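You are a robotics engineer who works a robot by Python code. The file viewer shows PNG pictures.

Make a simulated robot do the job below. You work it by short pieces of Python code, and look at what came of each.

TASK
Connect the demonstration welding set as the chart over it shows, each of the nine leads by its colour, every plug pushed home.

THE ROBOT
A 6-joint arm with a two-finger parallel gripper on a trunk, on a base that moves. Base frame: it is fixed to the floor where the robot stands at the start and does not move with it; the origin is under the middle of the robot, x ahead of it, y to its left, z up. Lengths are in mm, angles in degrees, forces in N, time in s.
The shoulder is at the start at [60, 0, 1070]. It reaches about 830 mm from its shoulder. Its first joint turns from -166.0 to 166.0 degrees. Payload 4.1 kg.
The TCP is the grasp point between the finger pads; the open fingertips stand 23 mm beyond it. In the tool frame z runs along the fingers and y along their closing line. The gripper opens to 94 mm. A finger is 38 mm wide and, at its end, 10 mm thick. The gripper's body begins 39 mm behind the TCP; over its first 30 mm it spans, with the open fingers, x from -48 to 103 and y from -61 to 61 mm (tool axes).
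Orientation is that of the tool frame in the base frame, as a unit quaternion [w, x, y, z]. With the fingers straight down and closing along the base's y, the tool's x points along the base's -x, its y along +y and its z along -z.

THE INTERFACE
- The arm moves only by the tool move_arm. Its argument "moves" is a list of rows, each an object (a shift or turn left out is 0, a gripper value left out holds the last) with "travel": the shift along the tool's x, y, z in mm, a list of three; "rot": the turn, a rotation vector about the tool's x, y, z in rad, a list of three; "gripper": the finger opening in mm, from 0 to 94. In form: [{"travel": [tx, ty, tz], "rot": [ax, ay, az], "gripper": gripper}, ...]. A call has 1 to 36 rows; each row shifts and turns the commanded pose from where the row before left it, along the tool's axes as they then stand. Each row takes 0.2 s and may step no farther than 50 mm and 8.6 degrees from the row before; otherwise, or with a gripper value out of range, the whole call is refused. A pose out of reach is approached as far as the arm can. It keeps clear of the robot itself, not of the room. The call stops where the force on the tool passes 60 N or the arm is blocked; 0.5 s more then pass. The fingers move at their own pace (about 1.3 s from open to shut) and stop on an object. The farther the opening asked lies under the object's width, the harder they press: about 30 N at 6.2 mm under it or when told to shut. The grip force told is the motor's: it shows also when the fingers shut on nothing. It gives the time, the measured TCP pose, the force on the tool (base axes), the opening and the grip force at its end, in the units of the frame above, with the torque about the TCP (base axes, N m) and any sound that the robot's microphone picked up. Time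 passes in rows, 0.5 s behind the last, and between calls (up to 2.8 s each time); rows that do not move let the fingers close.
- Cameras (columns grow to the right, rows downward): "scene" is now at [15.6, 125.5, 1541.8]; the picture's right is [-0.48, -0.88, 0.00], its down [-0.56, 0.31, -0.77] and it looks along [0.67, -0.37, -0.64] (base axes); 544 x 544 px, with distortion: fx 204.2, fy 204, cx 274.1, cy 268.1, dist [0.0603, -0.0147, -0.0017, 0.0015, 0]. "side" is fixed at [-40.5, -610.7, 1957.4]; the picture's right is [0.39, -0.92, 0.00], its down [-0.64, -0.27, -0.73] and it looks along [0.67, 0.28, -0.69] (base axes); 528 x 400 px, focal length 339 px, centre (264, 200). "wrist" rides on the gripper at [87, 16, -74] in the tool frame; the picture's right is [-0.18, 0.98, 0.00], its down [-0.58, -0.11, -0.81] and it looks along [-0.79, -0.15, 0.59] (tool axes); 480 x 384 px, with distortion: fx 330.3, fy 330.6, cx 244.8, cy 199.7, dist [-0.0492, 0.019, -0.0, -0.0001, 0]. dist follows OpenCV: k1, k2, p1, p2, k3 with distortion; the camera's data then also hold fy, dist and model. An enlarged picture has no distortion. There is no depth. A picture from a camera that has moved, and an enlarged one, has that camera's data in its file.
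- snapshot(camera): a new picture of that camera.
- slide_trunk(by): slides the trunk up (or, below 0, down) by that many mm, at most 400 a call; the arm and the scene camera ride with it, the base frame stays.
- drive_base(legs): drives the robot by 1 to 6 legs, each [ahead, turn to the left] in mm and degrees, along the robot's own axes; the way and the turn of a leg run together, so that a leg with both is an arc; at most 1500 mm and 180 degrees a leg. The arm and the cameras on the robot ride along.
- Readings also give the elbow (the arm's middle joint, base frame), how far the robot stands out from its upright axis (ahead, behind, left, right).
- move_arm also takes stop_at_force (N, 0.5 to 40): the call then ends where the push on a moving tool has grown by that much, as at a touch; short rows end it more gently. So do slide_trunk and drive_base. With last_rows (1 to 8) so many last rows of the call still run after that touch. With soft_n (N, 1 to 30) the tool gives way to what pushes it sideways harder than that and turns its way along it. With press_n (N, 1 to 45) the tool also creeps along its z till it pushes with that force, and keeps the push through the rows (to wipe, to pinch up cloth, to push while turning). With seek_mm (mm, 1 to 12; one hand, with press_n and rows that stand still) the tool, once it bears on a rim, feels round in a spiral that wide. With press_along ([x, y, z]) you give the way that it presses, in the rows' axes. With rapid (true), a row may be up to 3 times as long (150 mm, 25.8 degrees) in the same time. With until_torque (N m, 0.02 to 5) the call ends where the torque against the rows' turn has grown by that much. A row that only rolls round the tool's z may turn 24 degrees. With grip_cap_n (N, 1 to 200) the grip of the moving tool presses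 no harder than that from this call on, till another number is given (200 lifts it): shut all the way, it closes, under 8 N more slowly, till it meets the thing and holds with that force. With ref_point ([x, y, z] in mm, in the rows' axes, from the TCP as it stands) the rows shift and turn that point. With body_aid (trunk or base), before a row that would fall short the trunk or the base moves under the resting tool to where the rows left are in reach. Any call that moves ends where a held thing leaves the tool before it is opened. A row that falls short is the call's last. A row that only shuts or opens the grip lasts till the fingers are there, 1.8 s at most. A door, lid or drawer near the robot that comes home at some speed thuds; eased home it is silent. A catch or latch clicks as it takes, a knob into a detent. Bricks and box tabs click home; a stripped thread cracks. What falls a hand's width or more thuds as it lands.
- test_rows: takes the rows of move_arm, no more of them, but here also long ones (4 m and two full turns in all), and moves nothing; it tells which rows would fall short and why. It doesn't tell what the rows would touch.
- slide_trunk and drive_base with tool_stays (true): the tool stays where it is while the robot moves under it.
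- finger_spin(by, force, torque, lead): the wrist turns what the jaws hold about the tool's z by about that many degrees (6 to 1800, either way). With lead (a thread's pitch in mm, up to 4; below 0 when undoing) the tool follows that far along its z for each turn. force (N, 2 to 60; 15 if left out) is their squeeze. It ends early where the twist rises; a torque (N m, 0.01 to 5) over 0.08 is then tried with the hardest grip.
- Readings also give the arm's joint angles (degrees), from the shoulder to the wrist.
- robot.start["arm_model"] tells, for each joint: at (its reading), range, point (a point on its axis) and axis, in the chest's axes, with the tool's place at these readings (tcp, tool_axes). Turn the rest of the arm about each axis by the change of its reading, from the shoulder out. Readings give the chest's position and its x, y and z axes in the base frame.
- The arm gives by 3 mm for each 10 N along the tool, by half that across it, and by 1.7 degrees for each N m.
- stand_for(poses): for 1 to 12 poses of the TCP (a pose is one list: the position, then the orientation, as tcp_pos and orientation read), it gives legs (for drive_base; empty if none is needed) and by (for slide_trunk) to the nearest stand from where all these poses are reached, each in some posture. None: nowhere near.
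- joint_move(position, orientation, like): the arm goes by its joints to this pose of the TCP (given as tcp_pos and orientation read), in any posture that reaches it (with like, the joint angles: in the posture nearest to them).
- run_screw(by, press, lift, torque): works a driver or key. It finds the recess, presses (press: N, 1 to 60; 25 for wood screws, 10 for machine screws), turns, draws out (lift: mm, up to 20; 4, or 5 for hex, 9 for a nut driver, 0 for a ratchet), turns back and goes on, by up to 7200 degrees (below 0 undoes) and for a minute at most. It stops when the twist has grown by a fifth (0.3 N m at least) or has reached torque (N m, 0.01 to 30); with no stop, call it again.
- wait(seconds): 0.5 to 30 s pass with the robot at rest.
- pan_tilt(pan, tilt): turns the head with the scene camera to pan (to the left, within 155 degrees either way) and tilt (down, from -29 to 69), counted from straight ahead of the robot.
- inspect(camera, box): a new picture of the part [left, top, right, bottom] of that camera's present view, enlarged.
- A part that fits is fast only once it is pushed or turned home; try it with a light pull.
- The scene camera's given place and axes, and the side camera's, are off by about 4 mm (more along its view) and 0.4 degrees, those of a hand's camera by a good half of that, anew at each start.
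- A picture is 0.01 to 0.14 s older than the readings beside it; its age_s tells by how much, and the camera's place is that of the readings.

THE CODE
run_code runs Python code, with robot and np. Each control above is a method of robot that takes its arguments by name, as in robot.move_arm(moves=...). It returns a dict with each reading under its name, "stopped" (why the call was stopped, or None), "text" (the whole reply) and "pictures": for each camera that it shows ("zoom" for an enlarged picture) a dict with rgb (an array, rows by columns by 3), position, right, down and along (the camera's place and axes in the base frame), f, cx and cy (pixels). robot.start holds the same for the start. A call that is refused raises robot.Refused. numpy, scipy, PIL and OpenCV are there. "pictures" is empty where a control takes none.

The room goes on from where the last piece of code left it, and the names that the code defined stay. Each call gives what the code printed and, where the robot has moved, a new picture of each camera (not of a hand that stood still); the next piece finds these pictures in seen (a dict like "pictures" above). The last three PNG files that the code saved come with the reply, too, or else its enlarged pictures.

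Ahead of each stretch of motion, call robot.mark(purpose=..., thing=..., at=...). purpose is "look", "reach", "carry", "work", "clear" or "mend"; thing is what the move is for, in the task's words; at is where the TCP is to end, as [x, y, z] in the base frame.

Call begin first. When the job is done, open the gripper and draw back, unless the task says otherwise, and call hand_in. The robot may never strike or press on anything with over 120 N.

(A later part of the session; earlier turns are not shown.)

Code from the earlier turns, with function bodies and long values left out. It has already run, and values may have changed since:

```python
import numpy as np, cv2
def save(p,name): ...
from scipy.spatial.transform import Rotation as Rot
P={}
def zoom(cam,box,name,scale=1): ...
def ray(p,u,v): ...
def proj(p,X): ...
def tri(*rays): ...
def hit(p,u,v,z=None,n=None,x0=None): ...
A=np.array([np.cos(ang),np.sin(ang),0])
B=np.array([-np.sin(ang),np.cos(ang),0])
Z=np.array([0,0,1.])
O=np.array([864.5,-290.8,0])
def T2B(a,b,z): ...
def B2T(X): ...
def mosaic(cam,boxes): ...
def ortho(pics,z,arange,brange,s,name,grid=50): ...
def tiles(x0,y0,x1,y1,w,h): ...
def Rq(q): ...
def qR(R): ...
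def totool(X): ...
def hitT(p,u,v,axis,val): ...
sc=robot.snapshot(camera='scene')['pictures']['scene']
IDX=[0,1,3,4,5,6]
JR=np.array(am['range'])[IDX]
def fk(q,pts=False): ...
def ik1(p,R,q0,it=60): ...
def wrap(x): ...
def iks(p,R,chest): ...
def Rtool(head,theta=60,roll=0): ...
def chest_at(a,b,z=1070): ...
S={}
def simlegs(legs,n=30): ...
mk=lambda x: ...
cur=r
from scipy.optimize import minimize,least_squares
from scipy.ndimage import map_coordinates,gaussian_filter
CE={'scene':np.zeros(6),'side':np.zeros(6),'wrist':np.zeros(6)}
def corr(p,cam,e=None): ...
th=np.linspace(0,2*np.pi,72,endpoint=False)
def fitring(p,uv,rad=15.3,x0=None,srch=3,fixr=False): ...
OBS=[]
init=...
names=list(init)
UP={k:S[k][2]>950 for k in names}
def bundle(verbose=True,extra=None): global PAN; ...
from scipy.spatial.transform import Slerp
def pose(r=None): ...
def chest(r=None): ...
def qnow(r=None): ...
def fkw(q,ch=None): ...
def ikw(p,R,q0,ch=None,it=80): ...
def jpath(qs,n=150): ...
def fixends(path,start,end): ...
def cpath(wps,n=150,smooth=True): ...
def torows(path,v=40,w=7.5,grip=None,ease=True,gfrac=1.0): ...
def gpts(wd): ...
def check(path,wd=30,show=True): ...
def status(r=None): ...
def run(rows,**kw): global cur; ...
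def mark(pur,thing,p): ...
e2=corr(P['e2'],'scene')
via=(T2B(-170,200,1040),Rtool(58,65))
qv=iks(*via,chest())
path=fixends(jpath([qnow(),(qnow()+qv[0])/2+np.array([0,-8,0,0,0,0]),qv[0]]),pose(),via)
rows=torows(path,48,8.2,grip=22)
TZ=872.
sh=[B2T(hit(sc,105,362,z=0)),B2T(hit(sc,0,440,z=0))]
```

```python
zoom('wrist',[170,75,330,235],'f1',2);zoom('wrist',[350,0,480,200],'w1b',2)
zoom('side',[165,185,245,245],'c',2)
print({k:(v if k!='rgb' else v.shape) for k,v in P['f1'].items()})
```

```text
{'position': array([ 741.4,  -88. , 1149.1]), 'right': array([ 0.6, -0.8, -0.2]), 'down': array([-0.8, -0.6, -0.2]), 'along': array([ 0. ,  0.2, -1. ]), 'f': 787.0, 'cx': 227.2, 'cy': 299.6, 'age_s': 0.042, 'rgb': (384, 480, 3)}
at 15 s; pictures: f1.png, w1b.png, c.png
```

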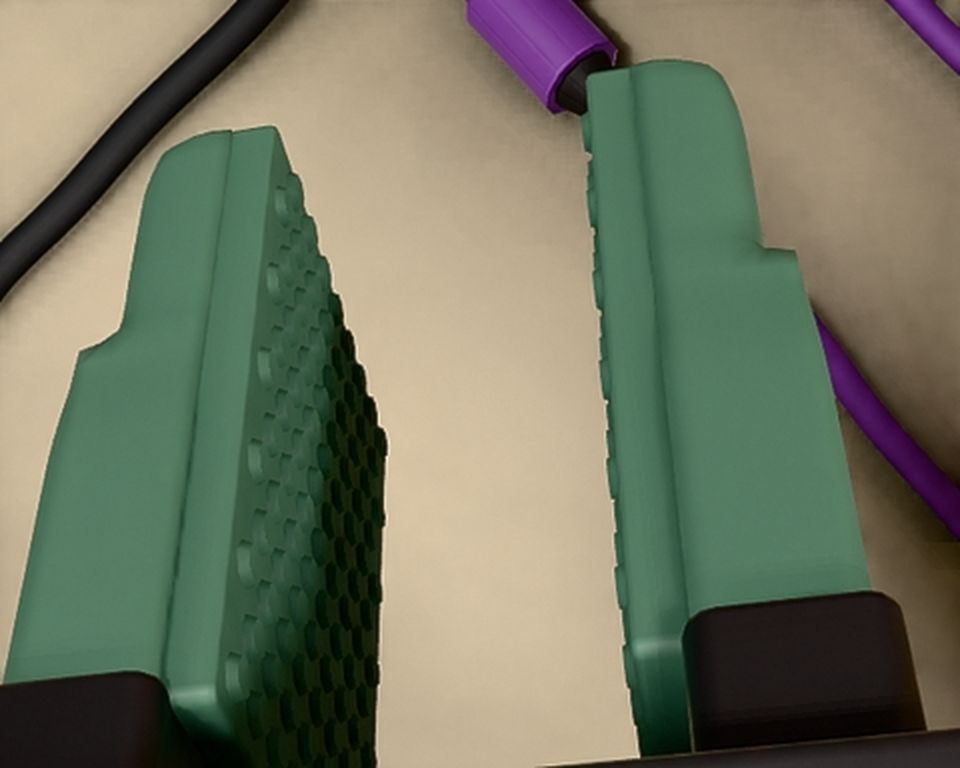

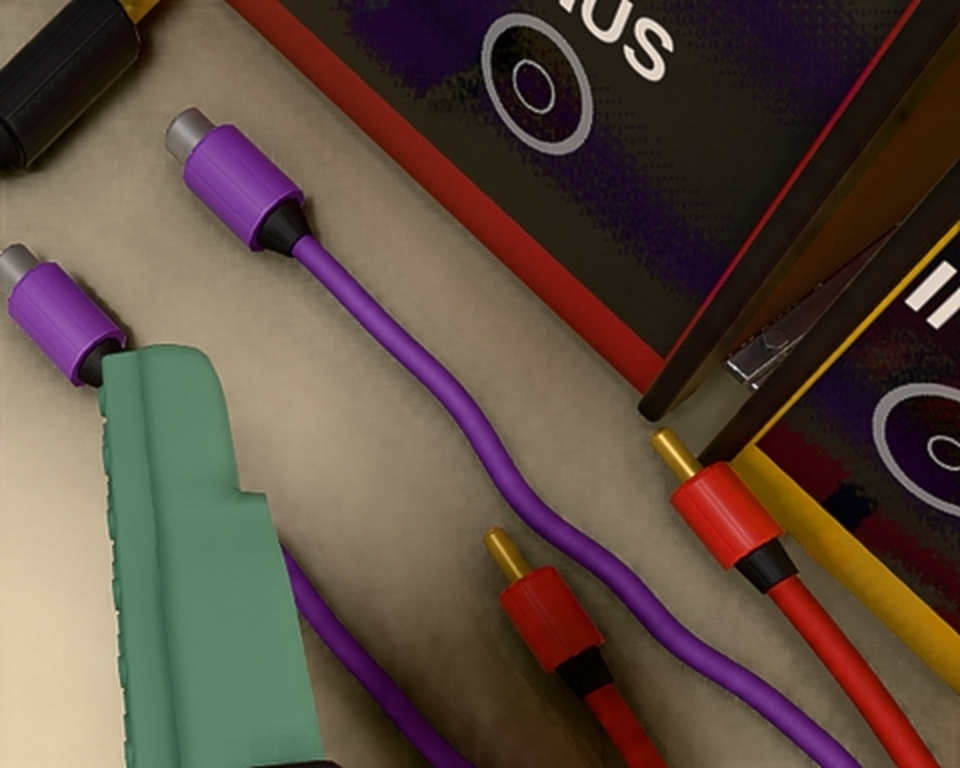

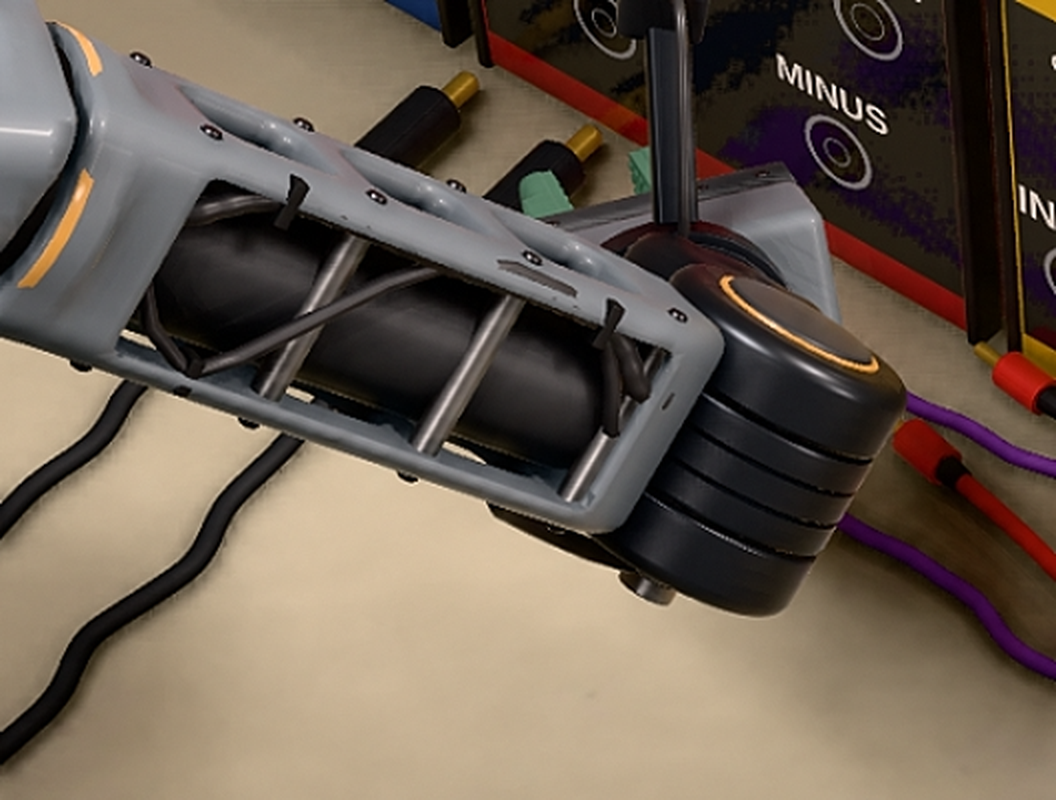

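```python
def store_tool(name,r=None):
    p=P[name];tp,tR=pose(r);p['tp']=tp;p['tR']=tR;p['wd']=(r or cur)['width']
for n_ in('w1','f1','w1b'): store_tool(n_)
zoom('wrist',[0,60,240,300],'fa');zoom('wrist',[240,40,480,280],'fb');store_tool('fa');store_tool('fb')
h2=lambda u,v:((u-.5)/2,(v-.5)/2)
FOBS=[('f1',22.3,-1,1,h2(275,127)),('f1',22.3,-1,-1,h2(387,432)),('f1',22.3,1,1,h2(588,75)),('fa',94.1,-1,1,h2(401,185)),('fa',94.1,-1,-1,h2(523,377)),('fb',94.1,1,1,h2(579,116))]
uv,rr,sc_=fitring(P['w1b'],h2(535,85),rad=14,x0=T2B(PAN[0],0,0));print(uv,rr,sc_);OBS.append(('w1b','wrist','PS.MINUS',uv))
FREE={'r2':[('w1b','wrist',h2(552,619)),('e2','scene',h2(418,882)),('d2','side',(20,263))],'r1':[('w1b','wrist',h2(726,516)),('e2','scene',h2(436,801)),('d2','side',(66,231))],'p1':[('w1b','wrist',h2(243,187)),('e2','scene',h2(73,843)),('d1','side',(287,378))]}
RINGS=[]
def extra(x,ce):
    out=[]
    for nm,wd,sy,sx,uv in FOBS:
        p=corr(P[nm],'wrist',ce['wrist']);o,d=ray(p,*uv);X=p['tp']+p['tR']@np.array([sx*19,sy*(wd/2+.4),23]);out+=list(np.cross(X-o,d)/.5)
    for k,l in FREE.items():
        rs=[ray(corr(P[nm],cam,ce[cam]),*uv) for nm,cam,uv in l];X,_=tri(*rs)
        for o,d in rs: out+=list(np.cross(X-o,d)/.8)
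    return out
bundle(extra=extra);print(np.round(extra(None,CE),1))
for k,l in FREE.items():
    X,e=tri(*[ray(corr(P[nm],cam),*uv) for nm,cam,uv in l]);print(k,B2T(X),e)
print('foot z',B2T(hit(corr(P['e2'],'scene'),350,396,n=A,x0=T2B(PAN[0],0,0))))
print({k:np.round(v,1).tolist() for k,v in S.items()})
```

```text
[267.1  42.4] 13.803955386949164 97.50221393377862
panel [-4.4, -8.97, 918.03, 69.94] sig [1.9 3.1 2.3 0.3 1.7] rms 0.40647879411691756
{'scene': [-0.81, 1.32, 6.65, -0.41, 0.29, -0.05], 'side': [0.2, 0.14, -0.07, -0.01, -0.11, -0.23], 'wrist': [-1.53, -0.37, -4.57, -0.06, -0.01, -0.02]}
[-0.4  1.1  0.5  2.1 -2.5 -0.7 -0.9  0.1 -0.3 -1.   0.9  0.7  1.   0.  -0.1 -1.1  0.2 -0.6 -0.3 -0.4 -0.1  0.  -0.3  0.1  0.   0.7  0.3  0.2  0.2  0.1 -0.1
 -0.2 -0.  -0.1 -0.  -0.1 -0.8 -0.2 -0.5  0.1  0.   0.1  0.6  0.1  0.6]
r2 [-58.6 186.3 866.1] [0.386876884833227, 0.2864225212770101, 0.5920069853622459]
r1 [-13.8 180.6 866.6] [0.24386862377492685, 0.14602597508287068, 0.14254896122008337]
p1 [-42.1 318.6 870.2] [0.7786267361412205, 0.08859987952293583, 0.7018337797079015]
foot z [ -4.4  76.6 863.4]
{'WC.POWER': [-9.7, 588.9, 988.0], 'WC.FLOW': [-9.5, 563.8, 918.0], 'WC.RETURN': [-8.9, 498.9, 918.0], 'PS.COOLER': [-8.1, 409.0, 988.0], 'PS.FEEDER': [-7.3, 329.0, 988.0], 'PS.SENSE': [-6.6, 249.2, 988.0], 'PS.PLUS': [-7.8, 379.1, 918.0], 'PS.MINUS': [-6.8, 269.3, 918.0], 'WF.CONTROL': [-5.7, 144.3, 988.0], 'WF.INLET': [-5.9, 162.3, 918.0], 'WF.OUTLET': [-5.3, 106.3, 918.0], 'WF.POWER': [-4.8, 46.4, 918.0], 'WF.TORCH': [-4.2, -17.4, 918.0], 'WF.GAS': [-4.4, -0.6, 988.0], 'TL.SENSE': [-3.3, -120.4, 988.0], 'TL.WORK': [-3.4, -110.3, 918.0], 'TL.TORCH': [-2.6, -200.2, 918.0], 'GT.ARGON': [-1.6, -315.1, 988.0]}
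at 15 s; pictures: fa.png, fb.png
```

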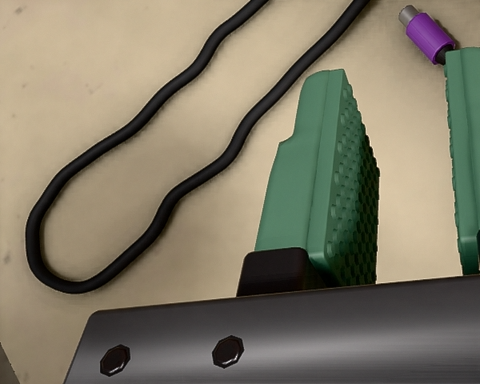

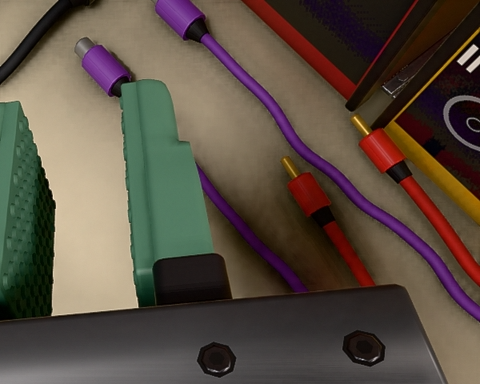

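```python
pb=corr(P['b'],'side')
for nm,(u,v),ax,val in [('rail corner',(140,553),1,-45),('housing corner',(80,483),1,-45),('box corner',(100,415),0,-48),('box corner y-20',(100,415),1,-20),('finger tip',(290,790),1,-56),('finger holder',(195,628),1,-61)]:
    print(nm,hitT(pb,*h2(u,v),ax,val))
for e in (np.zeros(6),CE['wrist']):
    def rs(x):
        out=[]
        for nm,wd,sy,sx,uv in FOBS:
            p=corr(P[nm],'wrist',x[:6]);o,d=ray(p,*uv);X=p['tp']+p['tR']@np.array([sx*x[6],sy*(wd/2+x[8]),x[7]]);out+=list(np.cross(X-o,d)/.2)
        return np.r_[out,x[:6]/np.array([1.7,1.7,2.8,.17,.17,.17]),(x[6]-19)/1,(x[7]-23)/.7,(x[8]-.4)/.4]
s=least_squares(rs,np.r_[np.zeros(6),19,23,.4]);print(np.round(s.x,2).tolist(),s.fun)
```

```text
rail corner [-27.  -45.  -36.4]
housing corner [-25.7 -45.  -57.5]
box corner [-48.  -13.1 -44.8]
box corner y-20 [-45.4 -20.  -49.6]
finger tip [-19.5 -56.   23.1]
finger holder [-21.1 -61.  -26.6]
[-1.37, -0.26, -3.33, -0.04, -0.17, 0.21, 17.79, 23.09, 0.52] [ 1.2  1.   0.9  1.3 -3.  -1.   0.2 -0.3 -0.1  0.2  0.2  0.2 -2.3  1.   0.7 -0.6  0.8 -0.2 -0.8 -0.2 -1.2 -0.3 -1.   1.3 -1.2  0.1  0.3]
at 15 s; pictures: none, as the robot has not moved
```

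```python
TZ=861.
def goto(wps,v=40,w=7.5,grip=None,wd=30,go=True,ease=True,**kw):
    path=cpath([pose()]+wps);check(path,wd);rows=torows(path,v,w,grip,ease)
    if go: return run(rows,**kw)
    return rows
hv=(T2B(-68,158,TZ+29+42),Rtool(82,60))
mark('reach','red hose, first plug',hv[0])
goto([(T2B(-100,168,985),Rtool(74,62)),hv],v=30,w=6)
def wz(name,X,half=90,scale=2):
    s=robot.snapshot(camera='wrist')['pictures']['wrist'];u,v=proj(corr(s,'wrist'),X)
    hw=half;hh=half*.8;u=np.clip(u,hw,480-hw);v=np.clip(v,hh,384-hh)
    p=zoom('wrist',[u-hw,v-hh,u+hw,v+hh],name,scale);store_tool(name);return p
wz('w2a',T2B(-50,180,868),110);wz('w2b',T2B(*S['WF.INLET']),110)
```

```text
panel gap fingers/body, table gap fingers/body [33.  20.8 43.  55.4] limit margin 25.3 ikerr 0.0000 
 q min [115.7  28.7  48.8  55.7  70.   49.2] max [118.3  69.3 106.   74.1  89.7  57.3] end [115.7  69.3  48.8  55.7  89.7  57.3] max dq 1.0
t 16.8 stop: None | tcp [-69.4 156.3 931.8] head 81.9 theta 60.2 roll -0.2 | F(a,b,z) [0.1 0.3 0. ] w 22.3 gf 0.1 q [115.9  69.   49.1  55.9  89.7  57. ] chest z 1070.5
   >> joints allow a turn about the tool's z of: [110.0, -230.0]
at 17 s; pictures: scene, wrist, side, w2a.png, w2b.png
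```

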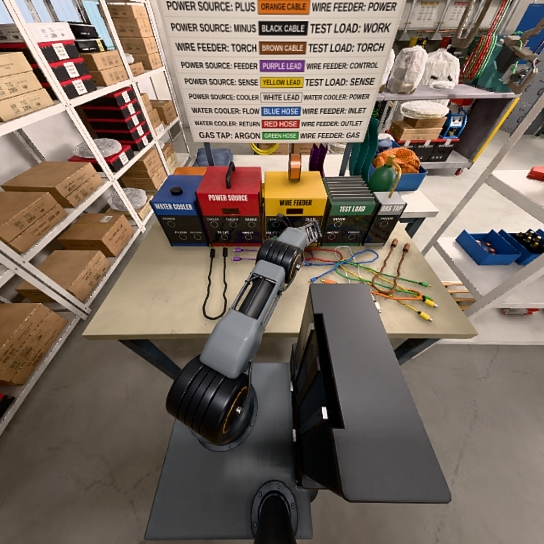

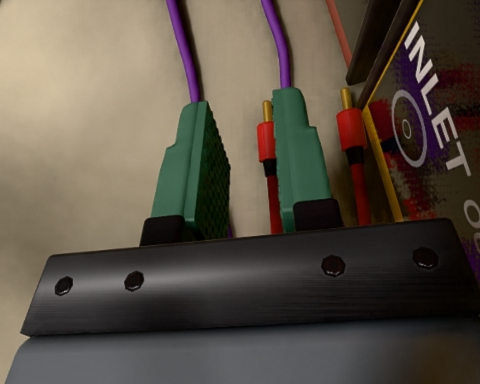

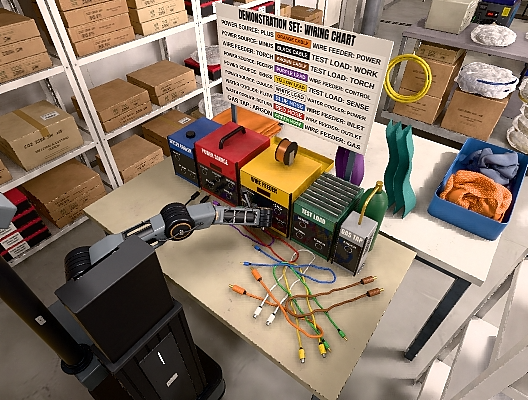

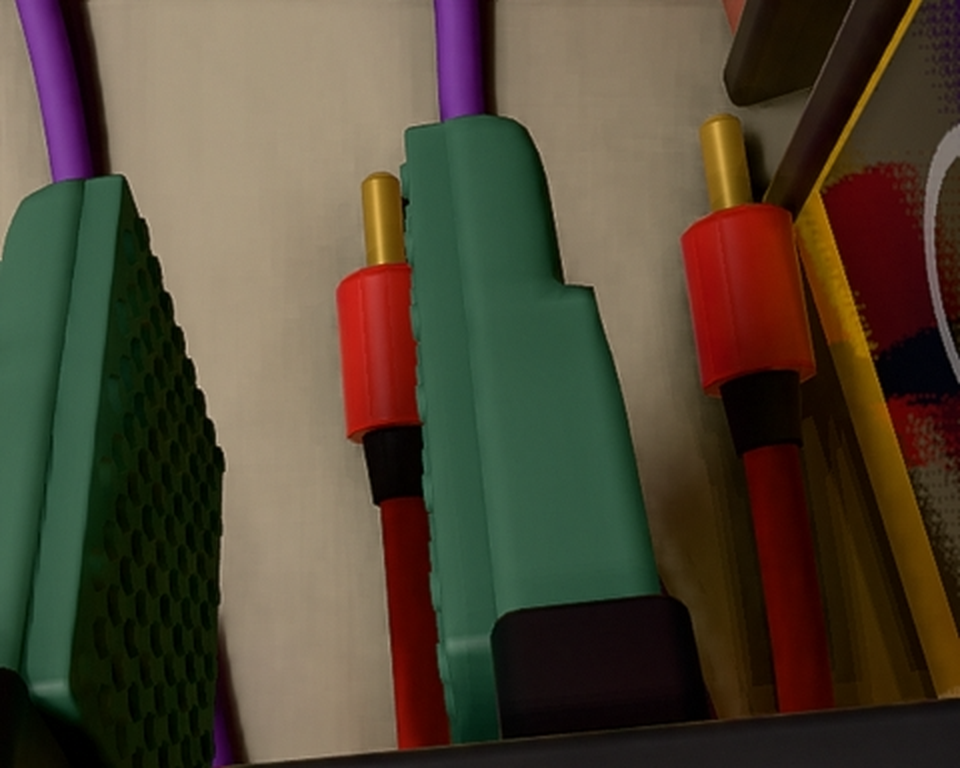

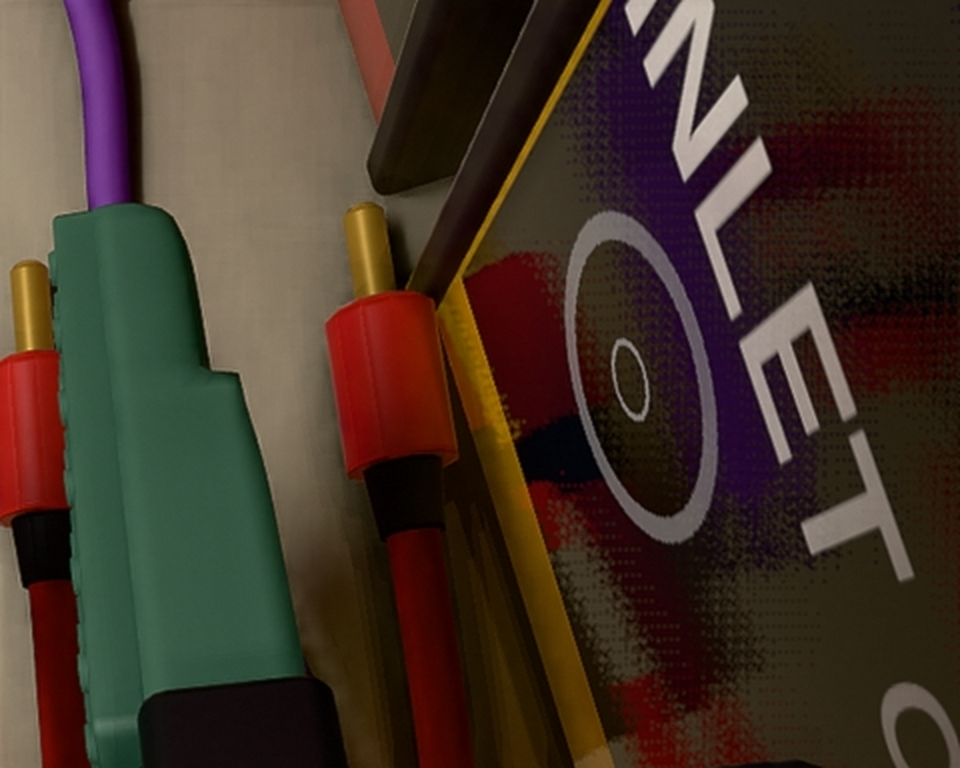

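```python
uv,rr,sc_=fitring(P['w2b'],h2(631,380),rad=14,x0=T2B(-5.9,162,0),srch=2);print(uv,rr,sc_,h2(631,380));OBS.append(('w2b','wrist','WF.INLET',np.array(h2(631,380))))
FREE['r1'].append(('w2a','wrist',h2(748,304)))
FREE['r1t']=[('w2a','wrist',h2(720,121)),('w1b','wrist',h2(663,437)),('e2','scene',h2(378,799))]
FREE['r2t']=[('w2a','wrist',h2(380,178)),('w1b','wrist',h2(493,536)),('e2','scene',h2(358,876))]
def extra(x,ce):
    out=[]
    for nm,wd,sy,sx,uv in FOBS:
        p=corr(P[nm],'wrist',ce['wrist']);o,d=ray(p,*uv);X=p['tp']+p['tR']@np.array([sx*17.9,sy*(wd/2+.5),23]);out+=list(np.cross(X-o,d)/.5)
    for k,l in FREE.items():
        rs=[ray(corr(P[nm],cam,ce[cam]),*uv) for nm,cam,uv in l];X,_=tri(*rs)
        for o,d in rs: out+=list(np.cross(X-o,d)/.8)
    return out
bundle(extra=extra)
for k,l in FREE.items():
    X,e=tri(*[ray(corr(P[nm],cam),*uv) for nm,cam,uv in l]);print(k,B2T(X),np.array(e))
print('foot z',B2T(hit(corr(P['e2'],'scene'),350,396,n=A,x0=T2B(PAN[0],0,0))),S['WF.INLET'],S['WC.RETURN'])
pc=corr(P['w2a'],'wrist');zz=B2T(tri(*[ray(corr(P[nm],cam),*uv) for nm,cam,uv in FREE['r1']])[0])[2]
for nm,u,v in [('fl',682,238),('fr',790,212),('rl',704,390),('rr',815,375),('tip',719,114),('cone end',772,450),('r2 fl',337,290),('r2 rl',348,438),('r2 tip',380,172),('r2 cord',415,620)]: print(nm,B2T(hit(pc,*h2(u,v),z=zz)))
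o1=ortho([corr(P['w1b'],'wrist')],zz-3,(-110,5),(120,240),8,'a',10);o2=ortho([pc],zz,(-110,5),(120,240),8,'b',10)
```

```text
[316.1 188.6] 13.789537769632574 78.73487183492693 (315.25, 189.75)
panel [-6.03, -9.16, 919.15, 69.75] sig [1.  2.8 1.7 0.3 1.2] rms 0.342168612864255
{'scene': [-1.15, 1.61, 7.38, -0.39, 0.26, -0.06], 'side': [-0.71, 0.02, 3.01, -0.01, -0.15, -0.23], 'wrist': [-1.19, 0.08, -3.37, 0.09, -0.19, -0.05]}
r2 [-60.  187.1 867.2] [0.4 0.3 0.7]
r1 [-15.6 181.4 868. ] [0.3 0.2 0.3 0.1]
p1 [-43.4 318.9 871.2] [1.1 0.1 0.9]
r1t [-12.9 204.7 867.5] [1.  0.3 0.8]
r2t [-56.2 210.5 867.3] [0.8 0.3 0.6]
foot z [ -6.   77.6 864.7] [ -7.5 163.  919.1] [-10.6 498.7 919.1]
fl [-21.1 192.1 868. ]
fr [ -7.7 191.5 868. ]
rl [-23.6 172.4 868. ]
rr [-10.4 170.6 868. ]
tip [-12.6 206.5 868. ]
cone end [-17.8 162.9 868. ]
r2 fl [-64.9 197.9 868. ]
r2 rl [-68.1 178.3 868. ]
r2 tip [-55.7 211.8 868. ]
r2 cord [-65.4 153.2 868. ]
at 17 s; pictures: a.png, b.png
```

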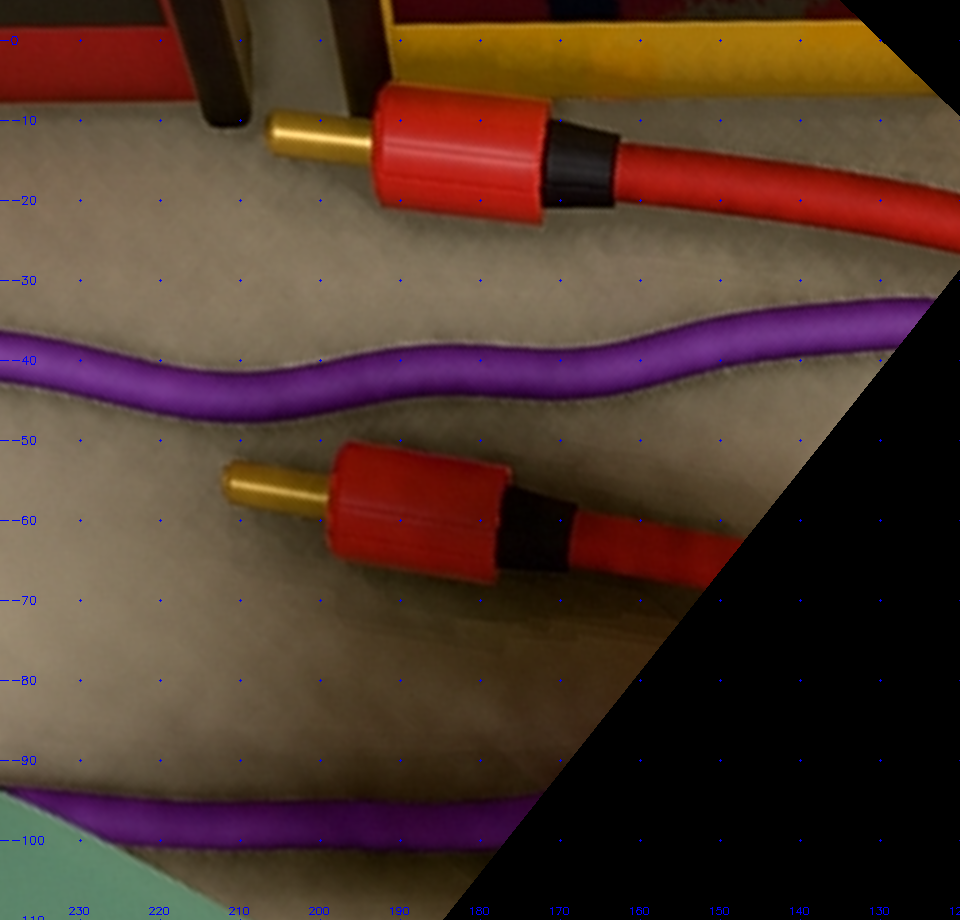

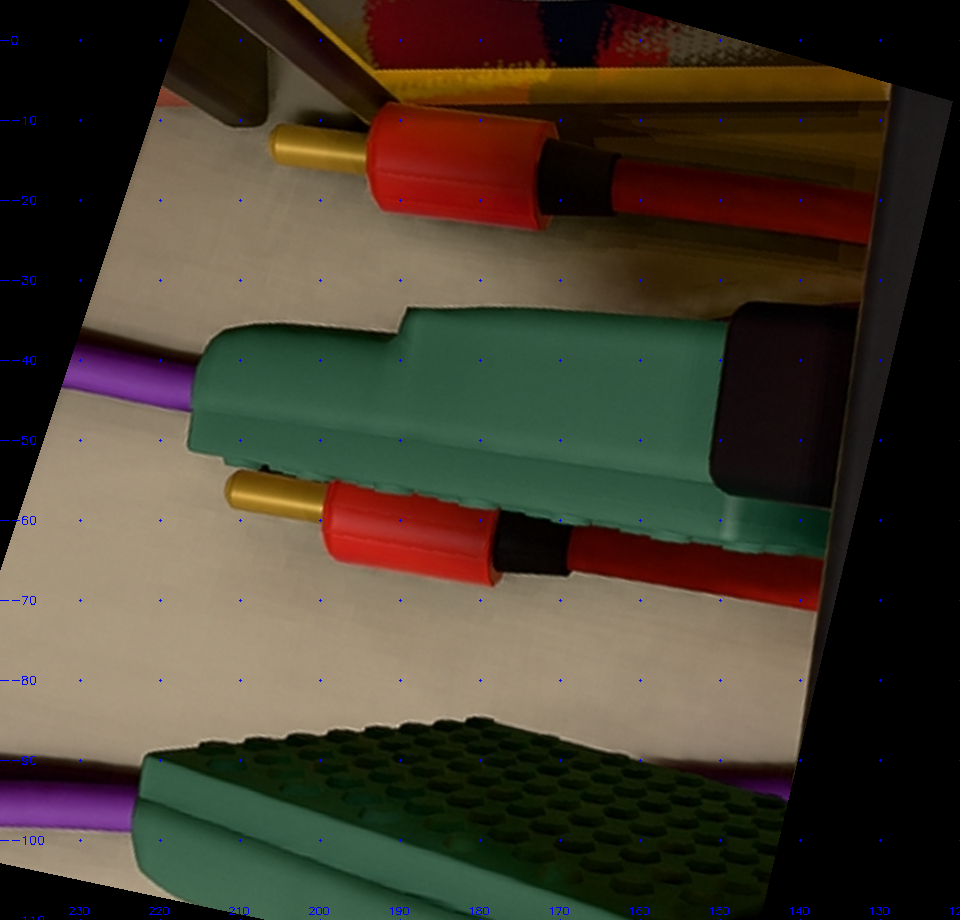

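```python
TZ=860.5
def hd(h): return np.cos(np.radians(h))*A+np.sin(np.radians(h))*B
def lrows(dw,n,R=None,grip=None):
    R=pose()[1] if R is None else R
    row={'travel':[float(x) for x in R.T@np.array(dw,float)/n]}
    if grip is not None: row['gripper']=float(grip)
    return [dict(row) for _ in range(n)]
H=81;c=T2B(-59.6,187.6,0);g=c-16*hd(H)+2*hd(H+90)+Z*(TZ+27.5)
mark('reach','red hose, first plug',g)
goto([(g+Z*22-hd(H)*1,Rtool(H)),(g+Z*4,Rtool(H))],v=12,w=3)
print('target',B2T(g+Z*4))
p,R=pose();d=g-p;d[2]=0
run(lrows(d-Z*7,7),stop_at_force=3);print('target',B2T(g))
wz('w3a',T2B(-55,185,868),80)
```

```text
panel gap fingers/body, table gap fingers/body [27.2 15.7  3.5 15.9] limit margin 25.4 ikerr 0.0000 
 q min [114.5  69.1  49.   55.9  85.9  55.2] max [116.   72.9  50.2  56.9  89.6  56.8] end [114.5  72.9  49.   56.9  85.9  55.2] max dq 0.1
t 18.3 stop: None | tcp [-63.  171.2 892.7] head 80.9 theta 59.8 roll -0.3 | F(a,b,z) [-0.1 -0.4  1.7] w 22.2 gf 0.0 q [114.3  72.8  48.7  56.9  85.7  55.4] chest z 1070.5
   >> joints allow a turn about the tool's z of: [110.0, -220.0]
target [-64.1 172.1 892. ]
t 19.6 stop: stopped in row 4: the force on the tool changed by as much as was asked; the commanded pose now lies on the row's line, as far along as the tool got | tcp [-62.4 171.6 892.6] head 80.9 theta 60.0 roll -0.5 | F(a,b,z) [0.7 0.2 1.3] w 22.3 gf 0.3 q [114.4  72.6  49.2  57.   85.5  54.9] chest z 1070.5
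   >> joints allow a turn about the tool's z of: [110.0, -220.0]
   >> stopped in row 4: the force on the tool changed by as much as was asked; the commanded pose now lies on the row's line, as far along as the tool got
target [-64.1 172.1 888. ]
at 20 s; pictures: scene, wrist, side, w3a.png
```

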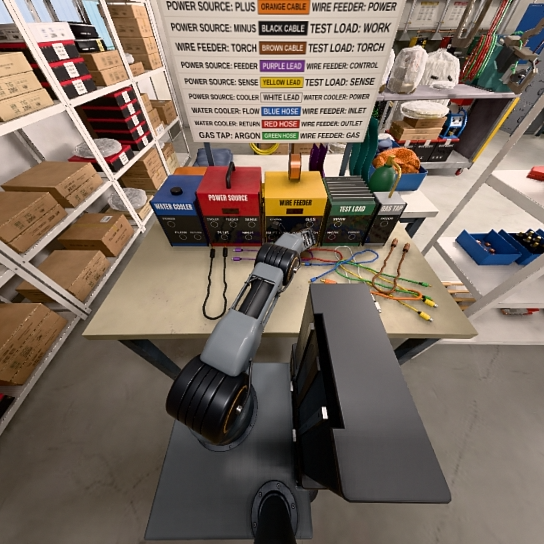

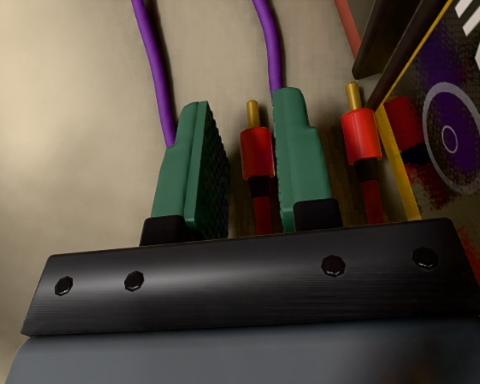

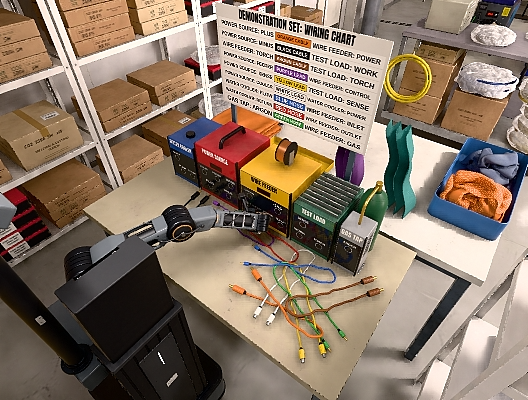

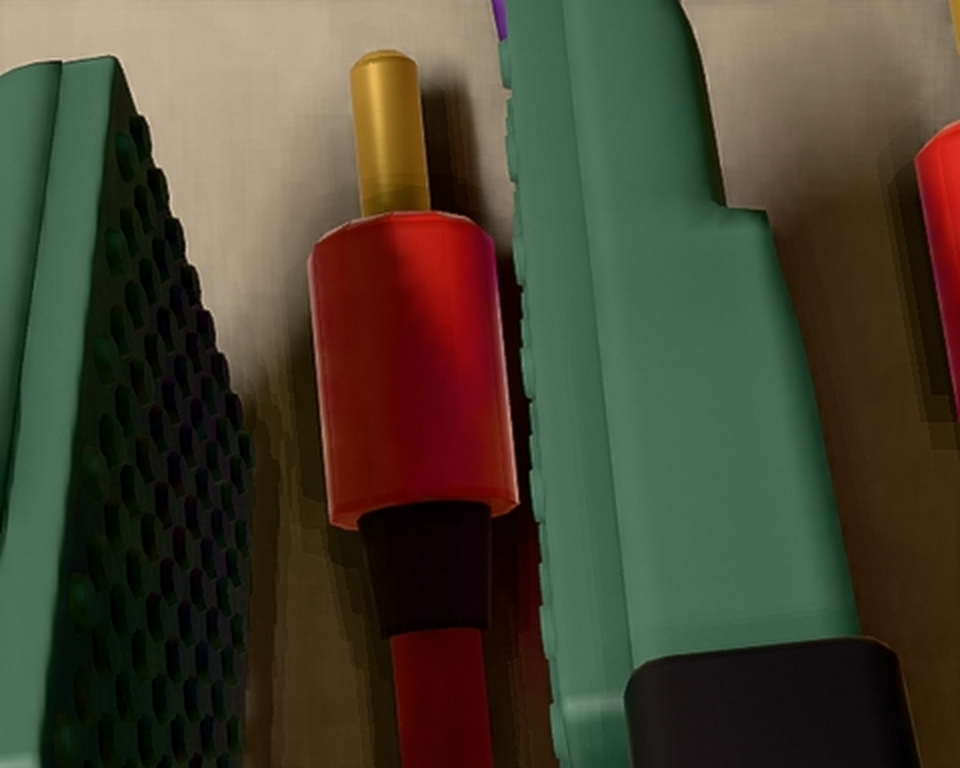

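```python
print(cur['torque'])
p=wz('w3b',T2B(-12,170,890),95)
s=P['w3b']
FREE['r2'].append(('w3a','wrist',h2(412,383)));FREE['r2t'].append(('w3a','wrist',h2(385,58)))
for k in('r2','r2t'):
    X,e=tri(*[ray(corr(P[nm],cam),*uv) for nm,cam,uv in FREE[k] if cam=='wrist']);print(k,B2T(X),np.array(e))
for zz in (867.5,872):
    pc=corr(P['w3a'],'wrist');a_=hit(pc,*h2(329,524),z=zz);b_=hit(pc,*h2(519,504),z=zz)
    pc=corr(P['w2a'],'wrist');c_=hit(pc,*h2(704,390),z=zz);d_=hit(pc,*h2(815,375),z=zz)
    print(zz,np.linalg.norm(a_-b_).round(2).item(),np.linalg.norm(c_-d_).round(2).item())
zoom('side',[215,195,285,248],'c',2)
```

```text
[-0.02, -0.01, 0.02]
r2 [-59.9 186.9 868.1] [0. 0.]
r2t [-56.  210.9 868. ] [0.2 0.9 0.7]
867.5 13.95 13.38
872 13.51 13.05
at 20 s; pictures: w3b.png, c.png
```

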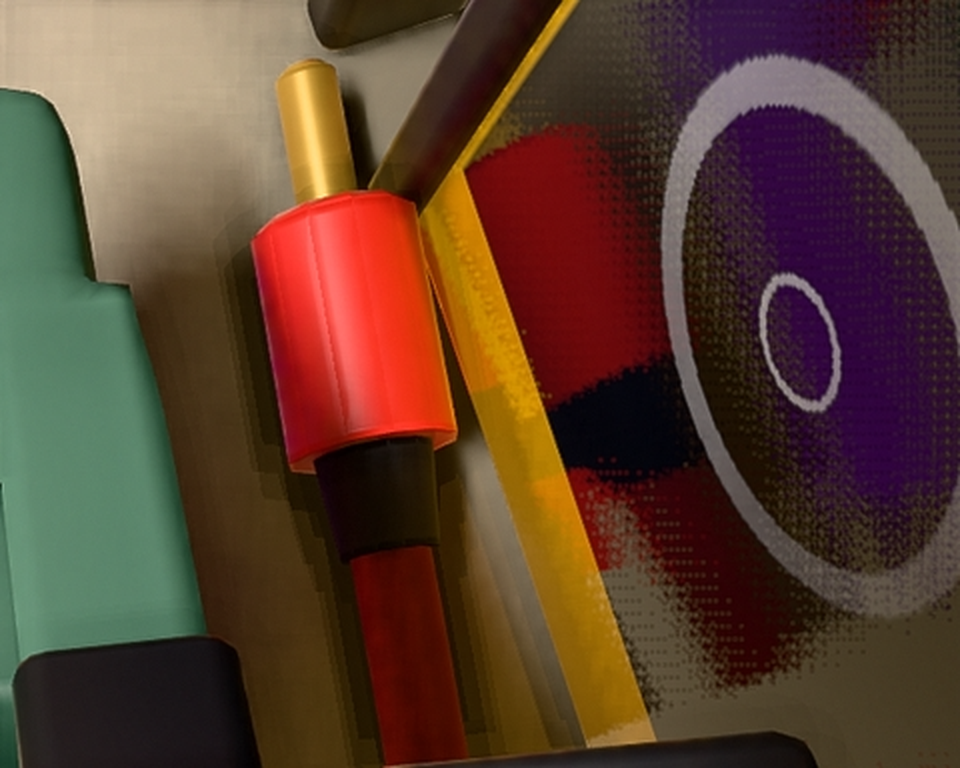

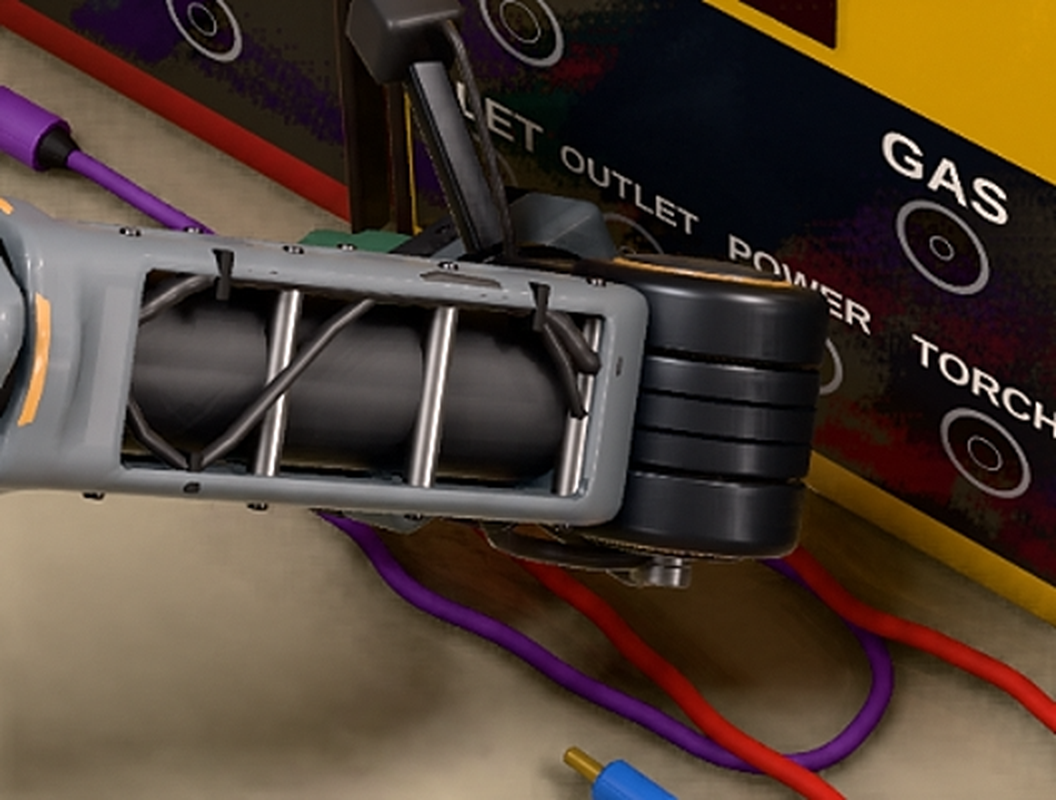

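```python
TZ=861.
mark('reach','red hose, first plug',g)
p,R=pose()
run(lrows(Z*2.5+hd(H+90)*.8,1,grip=17)+lrows(hd(H+90)*2.4+hd(H)*.5,3,grip=17))
run(lrows(-Z*9,8),stop_at_force=3)
wz('w3a2',T2B(-58,185,868),80)
```

```text
t 20.7 stop: None | tcp [-66.8 172.6 895.6] head 80.9 theta 59.8 roll -0.1 | F(a,b,z) [-0.6 -0.2 -0.2] w 17.1 gf 0.0 q [114.4  71.6  50.7  56.9  85.5  54.8] chest z 1070.5
   >> joints allow a turn about the tool's z of: [110.0, -220.0]
t 23.1 stop: stopped in row 8: the force on the tool changed by as much as was asked; the commanded pose now lies on the row's line, as far along as the tool got | tcp [-65.1 173.5 888. ] head 80.9 theta 59.8 roll -0.1 | F(a,b,z) [-0.   0.4  0.6] w 17.1 gf 0.2 q [114.3  72.6  50.1  56.9  85.2  54.6] chest z 1070.5
   >> joints allow a turn about the tool's z of: [110.0, -220.0]
   >> stopped in row 8: the force on the tool changed by as much as was asked; the commanded pose now lies on the row's line, as far along as the tool got
at 23 s; pictures: scene, wrist, side, w3a2.png
```

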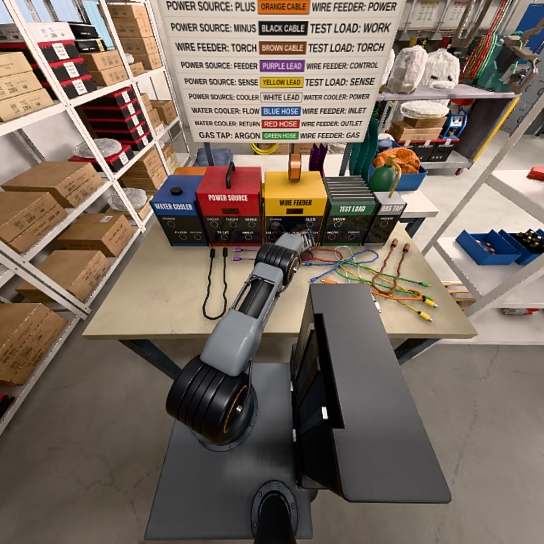

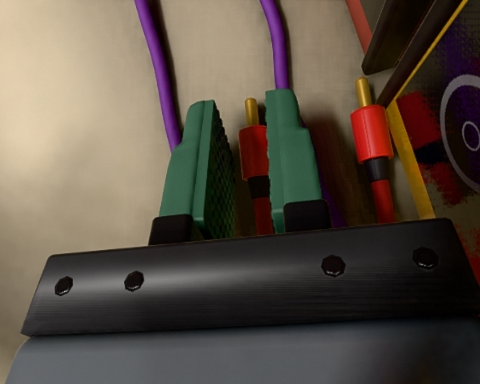

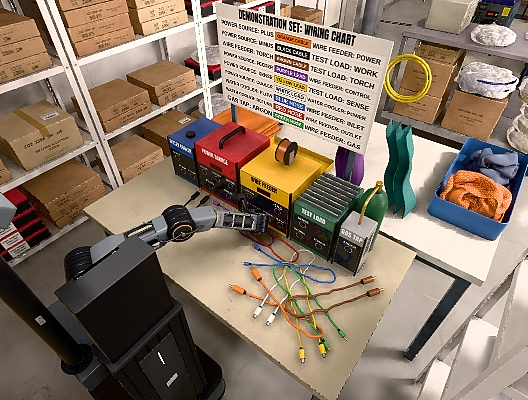

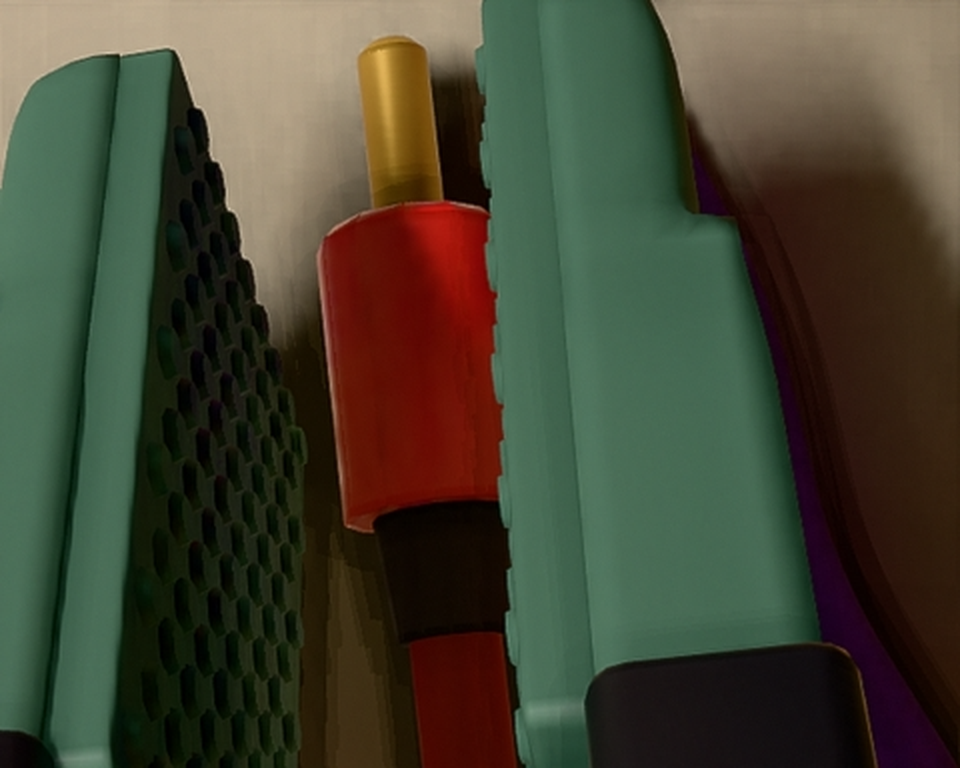

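```python
TZ=860.6
mark('carry','red hose, first plug to WATER COOLER: RETURN',T2B(-45,499,940))
run(lrows(-hd(H)*1.5+Z*.3,1)+[{'gripper':0},{'gripper':0}])
wz('g1',T2B(-62,185,868),80)
goto([(pose()[0]+Z*30-A*4,Rtool(80)),(T2B(-100,200,965),Rtool(68))],v=22,w=5,wd=14)
def plugpt(f=15,u=-20.4,theta=60,r=None):
    p,R=pose(r);t=np.radians(theta);return p+R@np.array([f*np.cos(t)+u*np.sin(t),0,f*np.sin(t)-u*np.cos(t)])
wz('g2',plugpt(),80)
```

```text
t 24.1 stop: None | tcp [-66.9 171.8 888.4] head 80.9 theta 59.8 roll -0.0 | F(a,b,z) [ 0.4  0.  -0.3] w 12.6 gf 29.9 q [114.5  72.5  50.2  56.9  85.3  54.5] chest z 1070.5
   >> mean force: [-0.51, -0.35, 0.96]
   >> joints allow a turn about the tool's z of: [110.0, -220.0]
panel gap fingers/body, table gap fingers/body [37.9 18.5 -0.2 12.4] limit margin 29.7 ikerr 0.0000 
 q min [113.9  48.8  50.3  56.8  71.8  52.1] max [115.   72.5  82.6  65.7  85.3  54.9] end [113.9  48.8  82.6  65.7  71.8  52.1] max dq 0.5
t 25.9 stop: None | tcp [-101.   201.3  964.6] head 68.1 theta 59.9 roll -0.3 | F(a,b,z) [-0.5 -0.5 -0.3] w 12.6 gf 29.9 q [113.7  48.6  82.8  65.7  71.6  51.9] chest z 1070.5
   >> joints allow a turn about the tool's z of: [120.0, -220.0]
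at 26 s; pictures: scene, wrist, side, g1.png, g2.png
```

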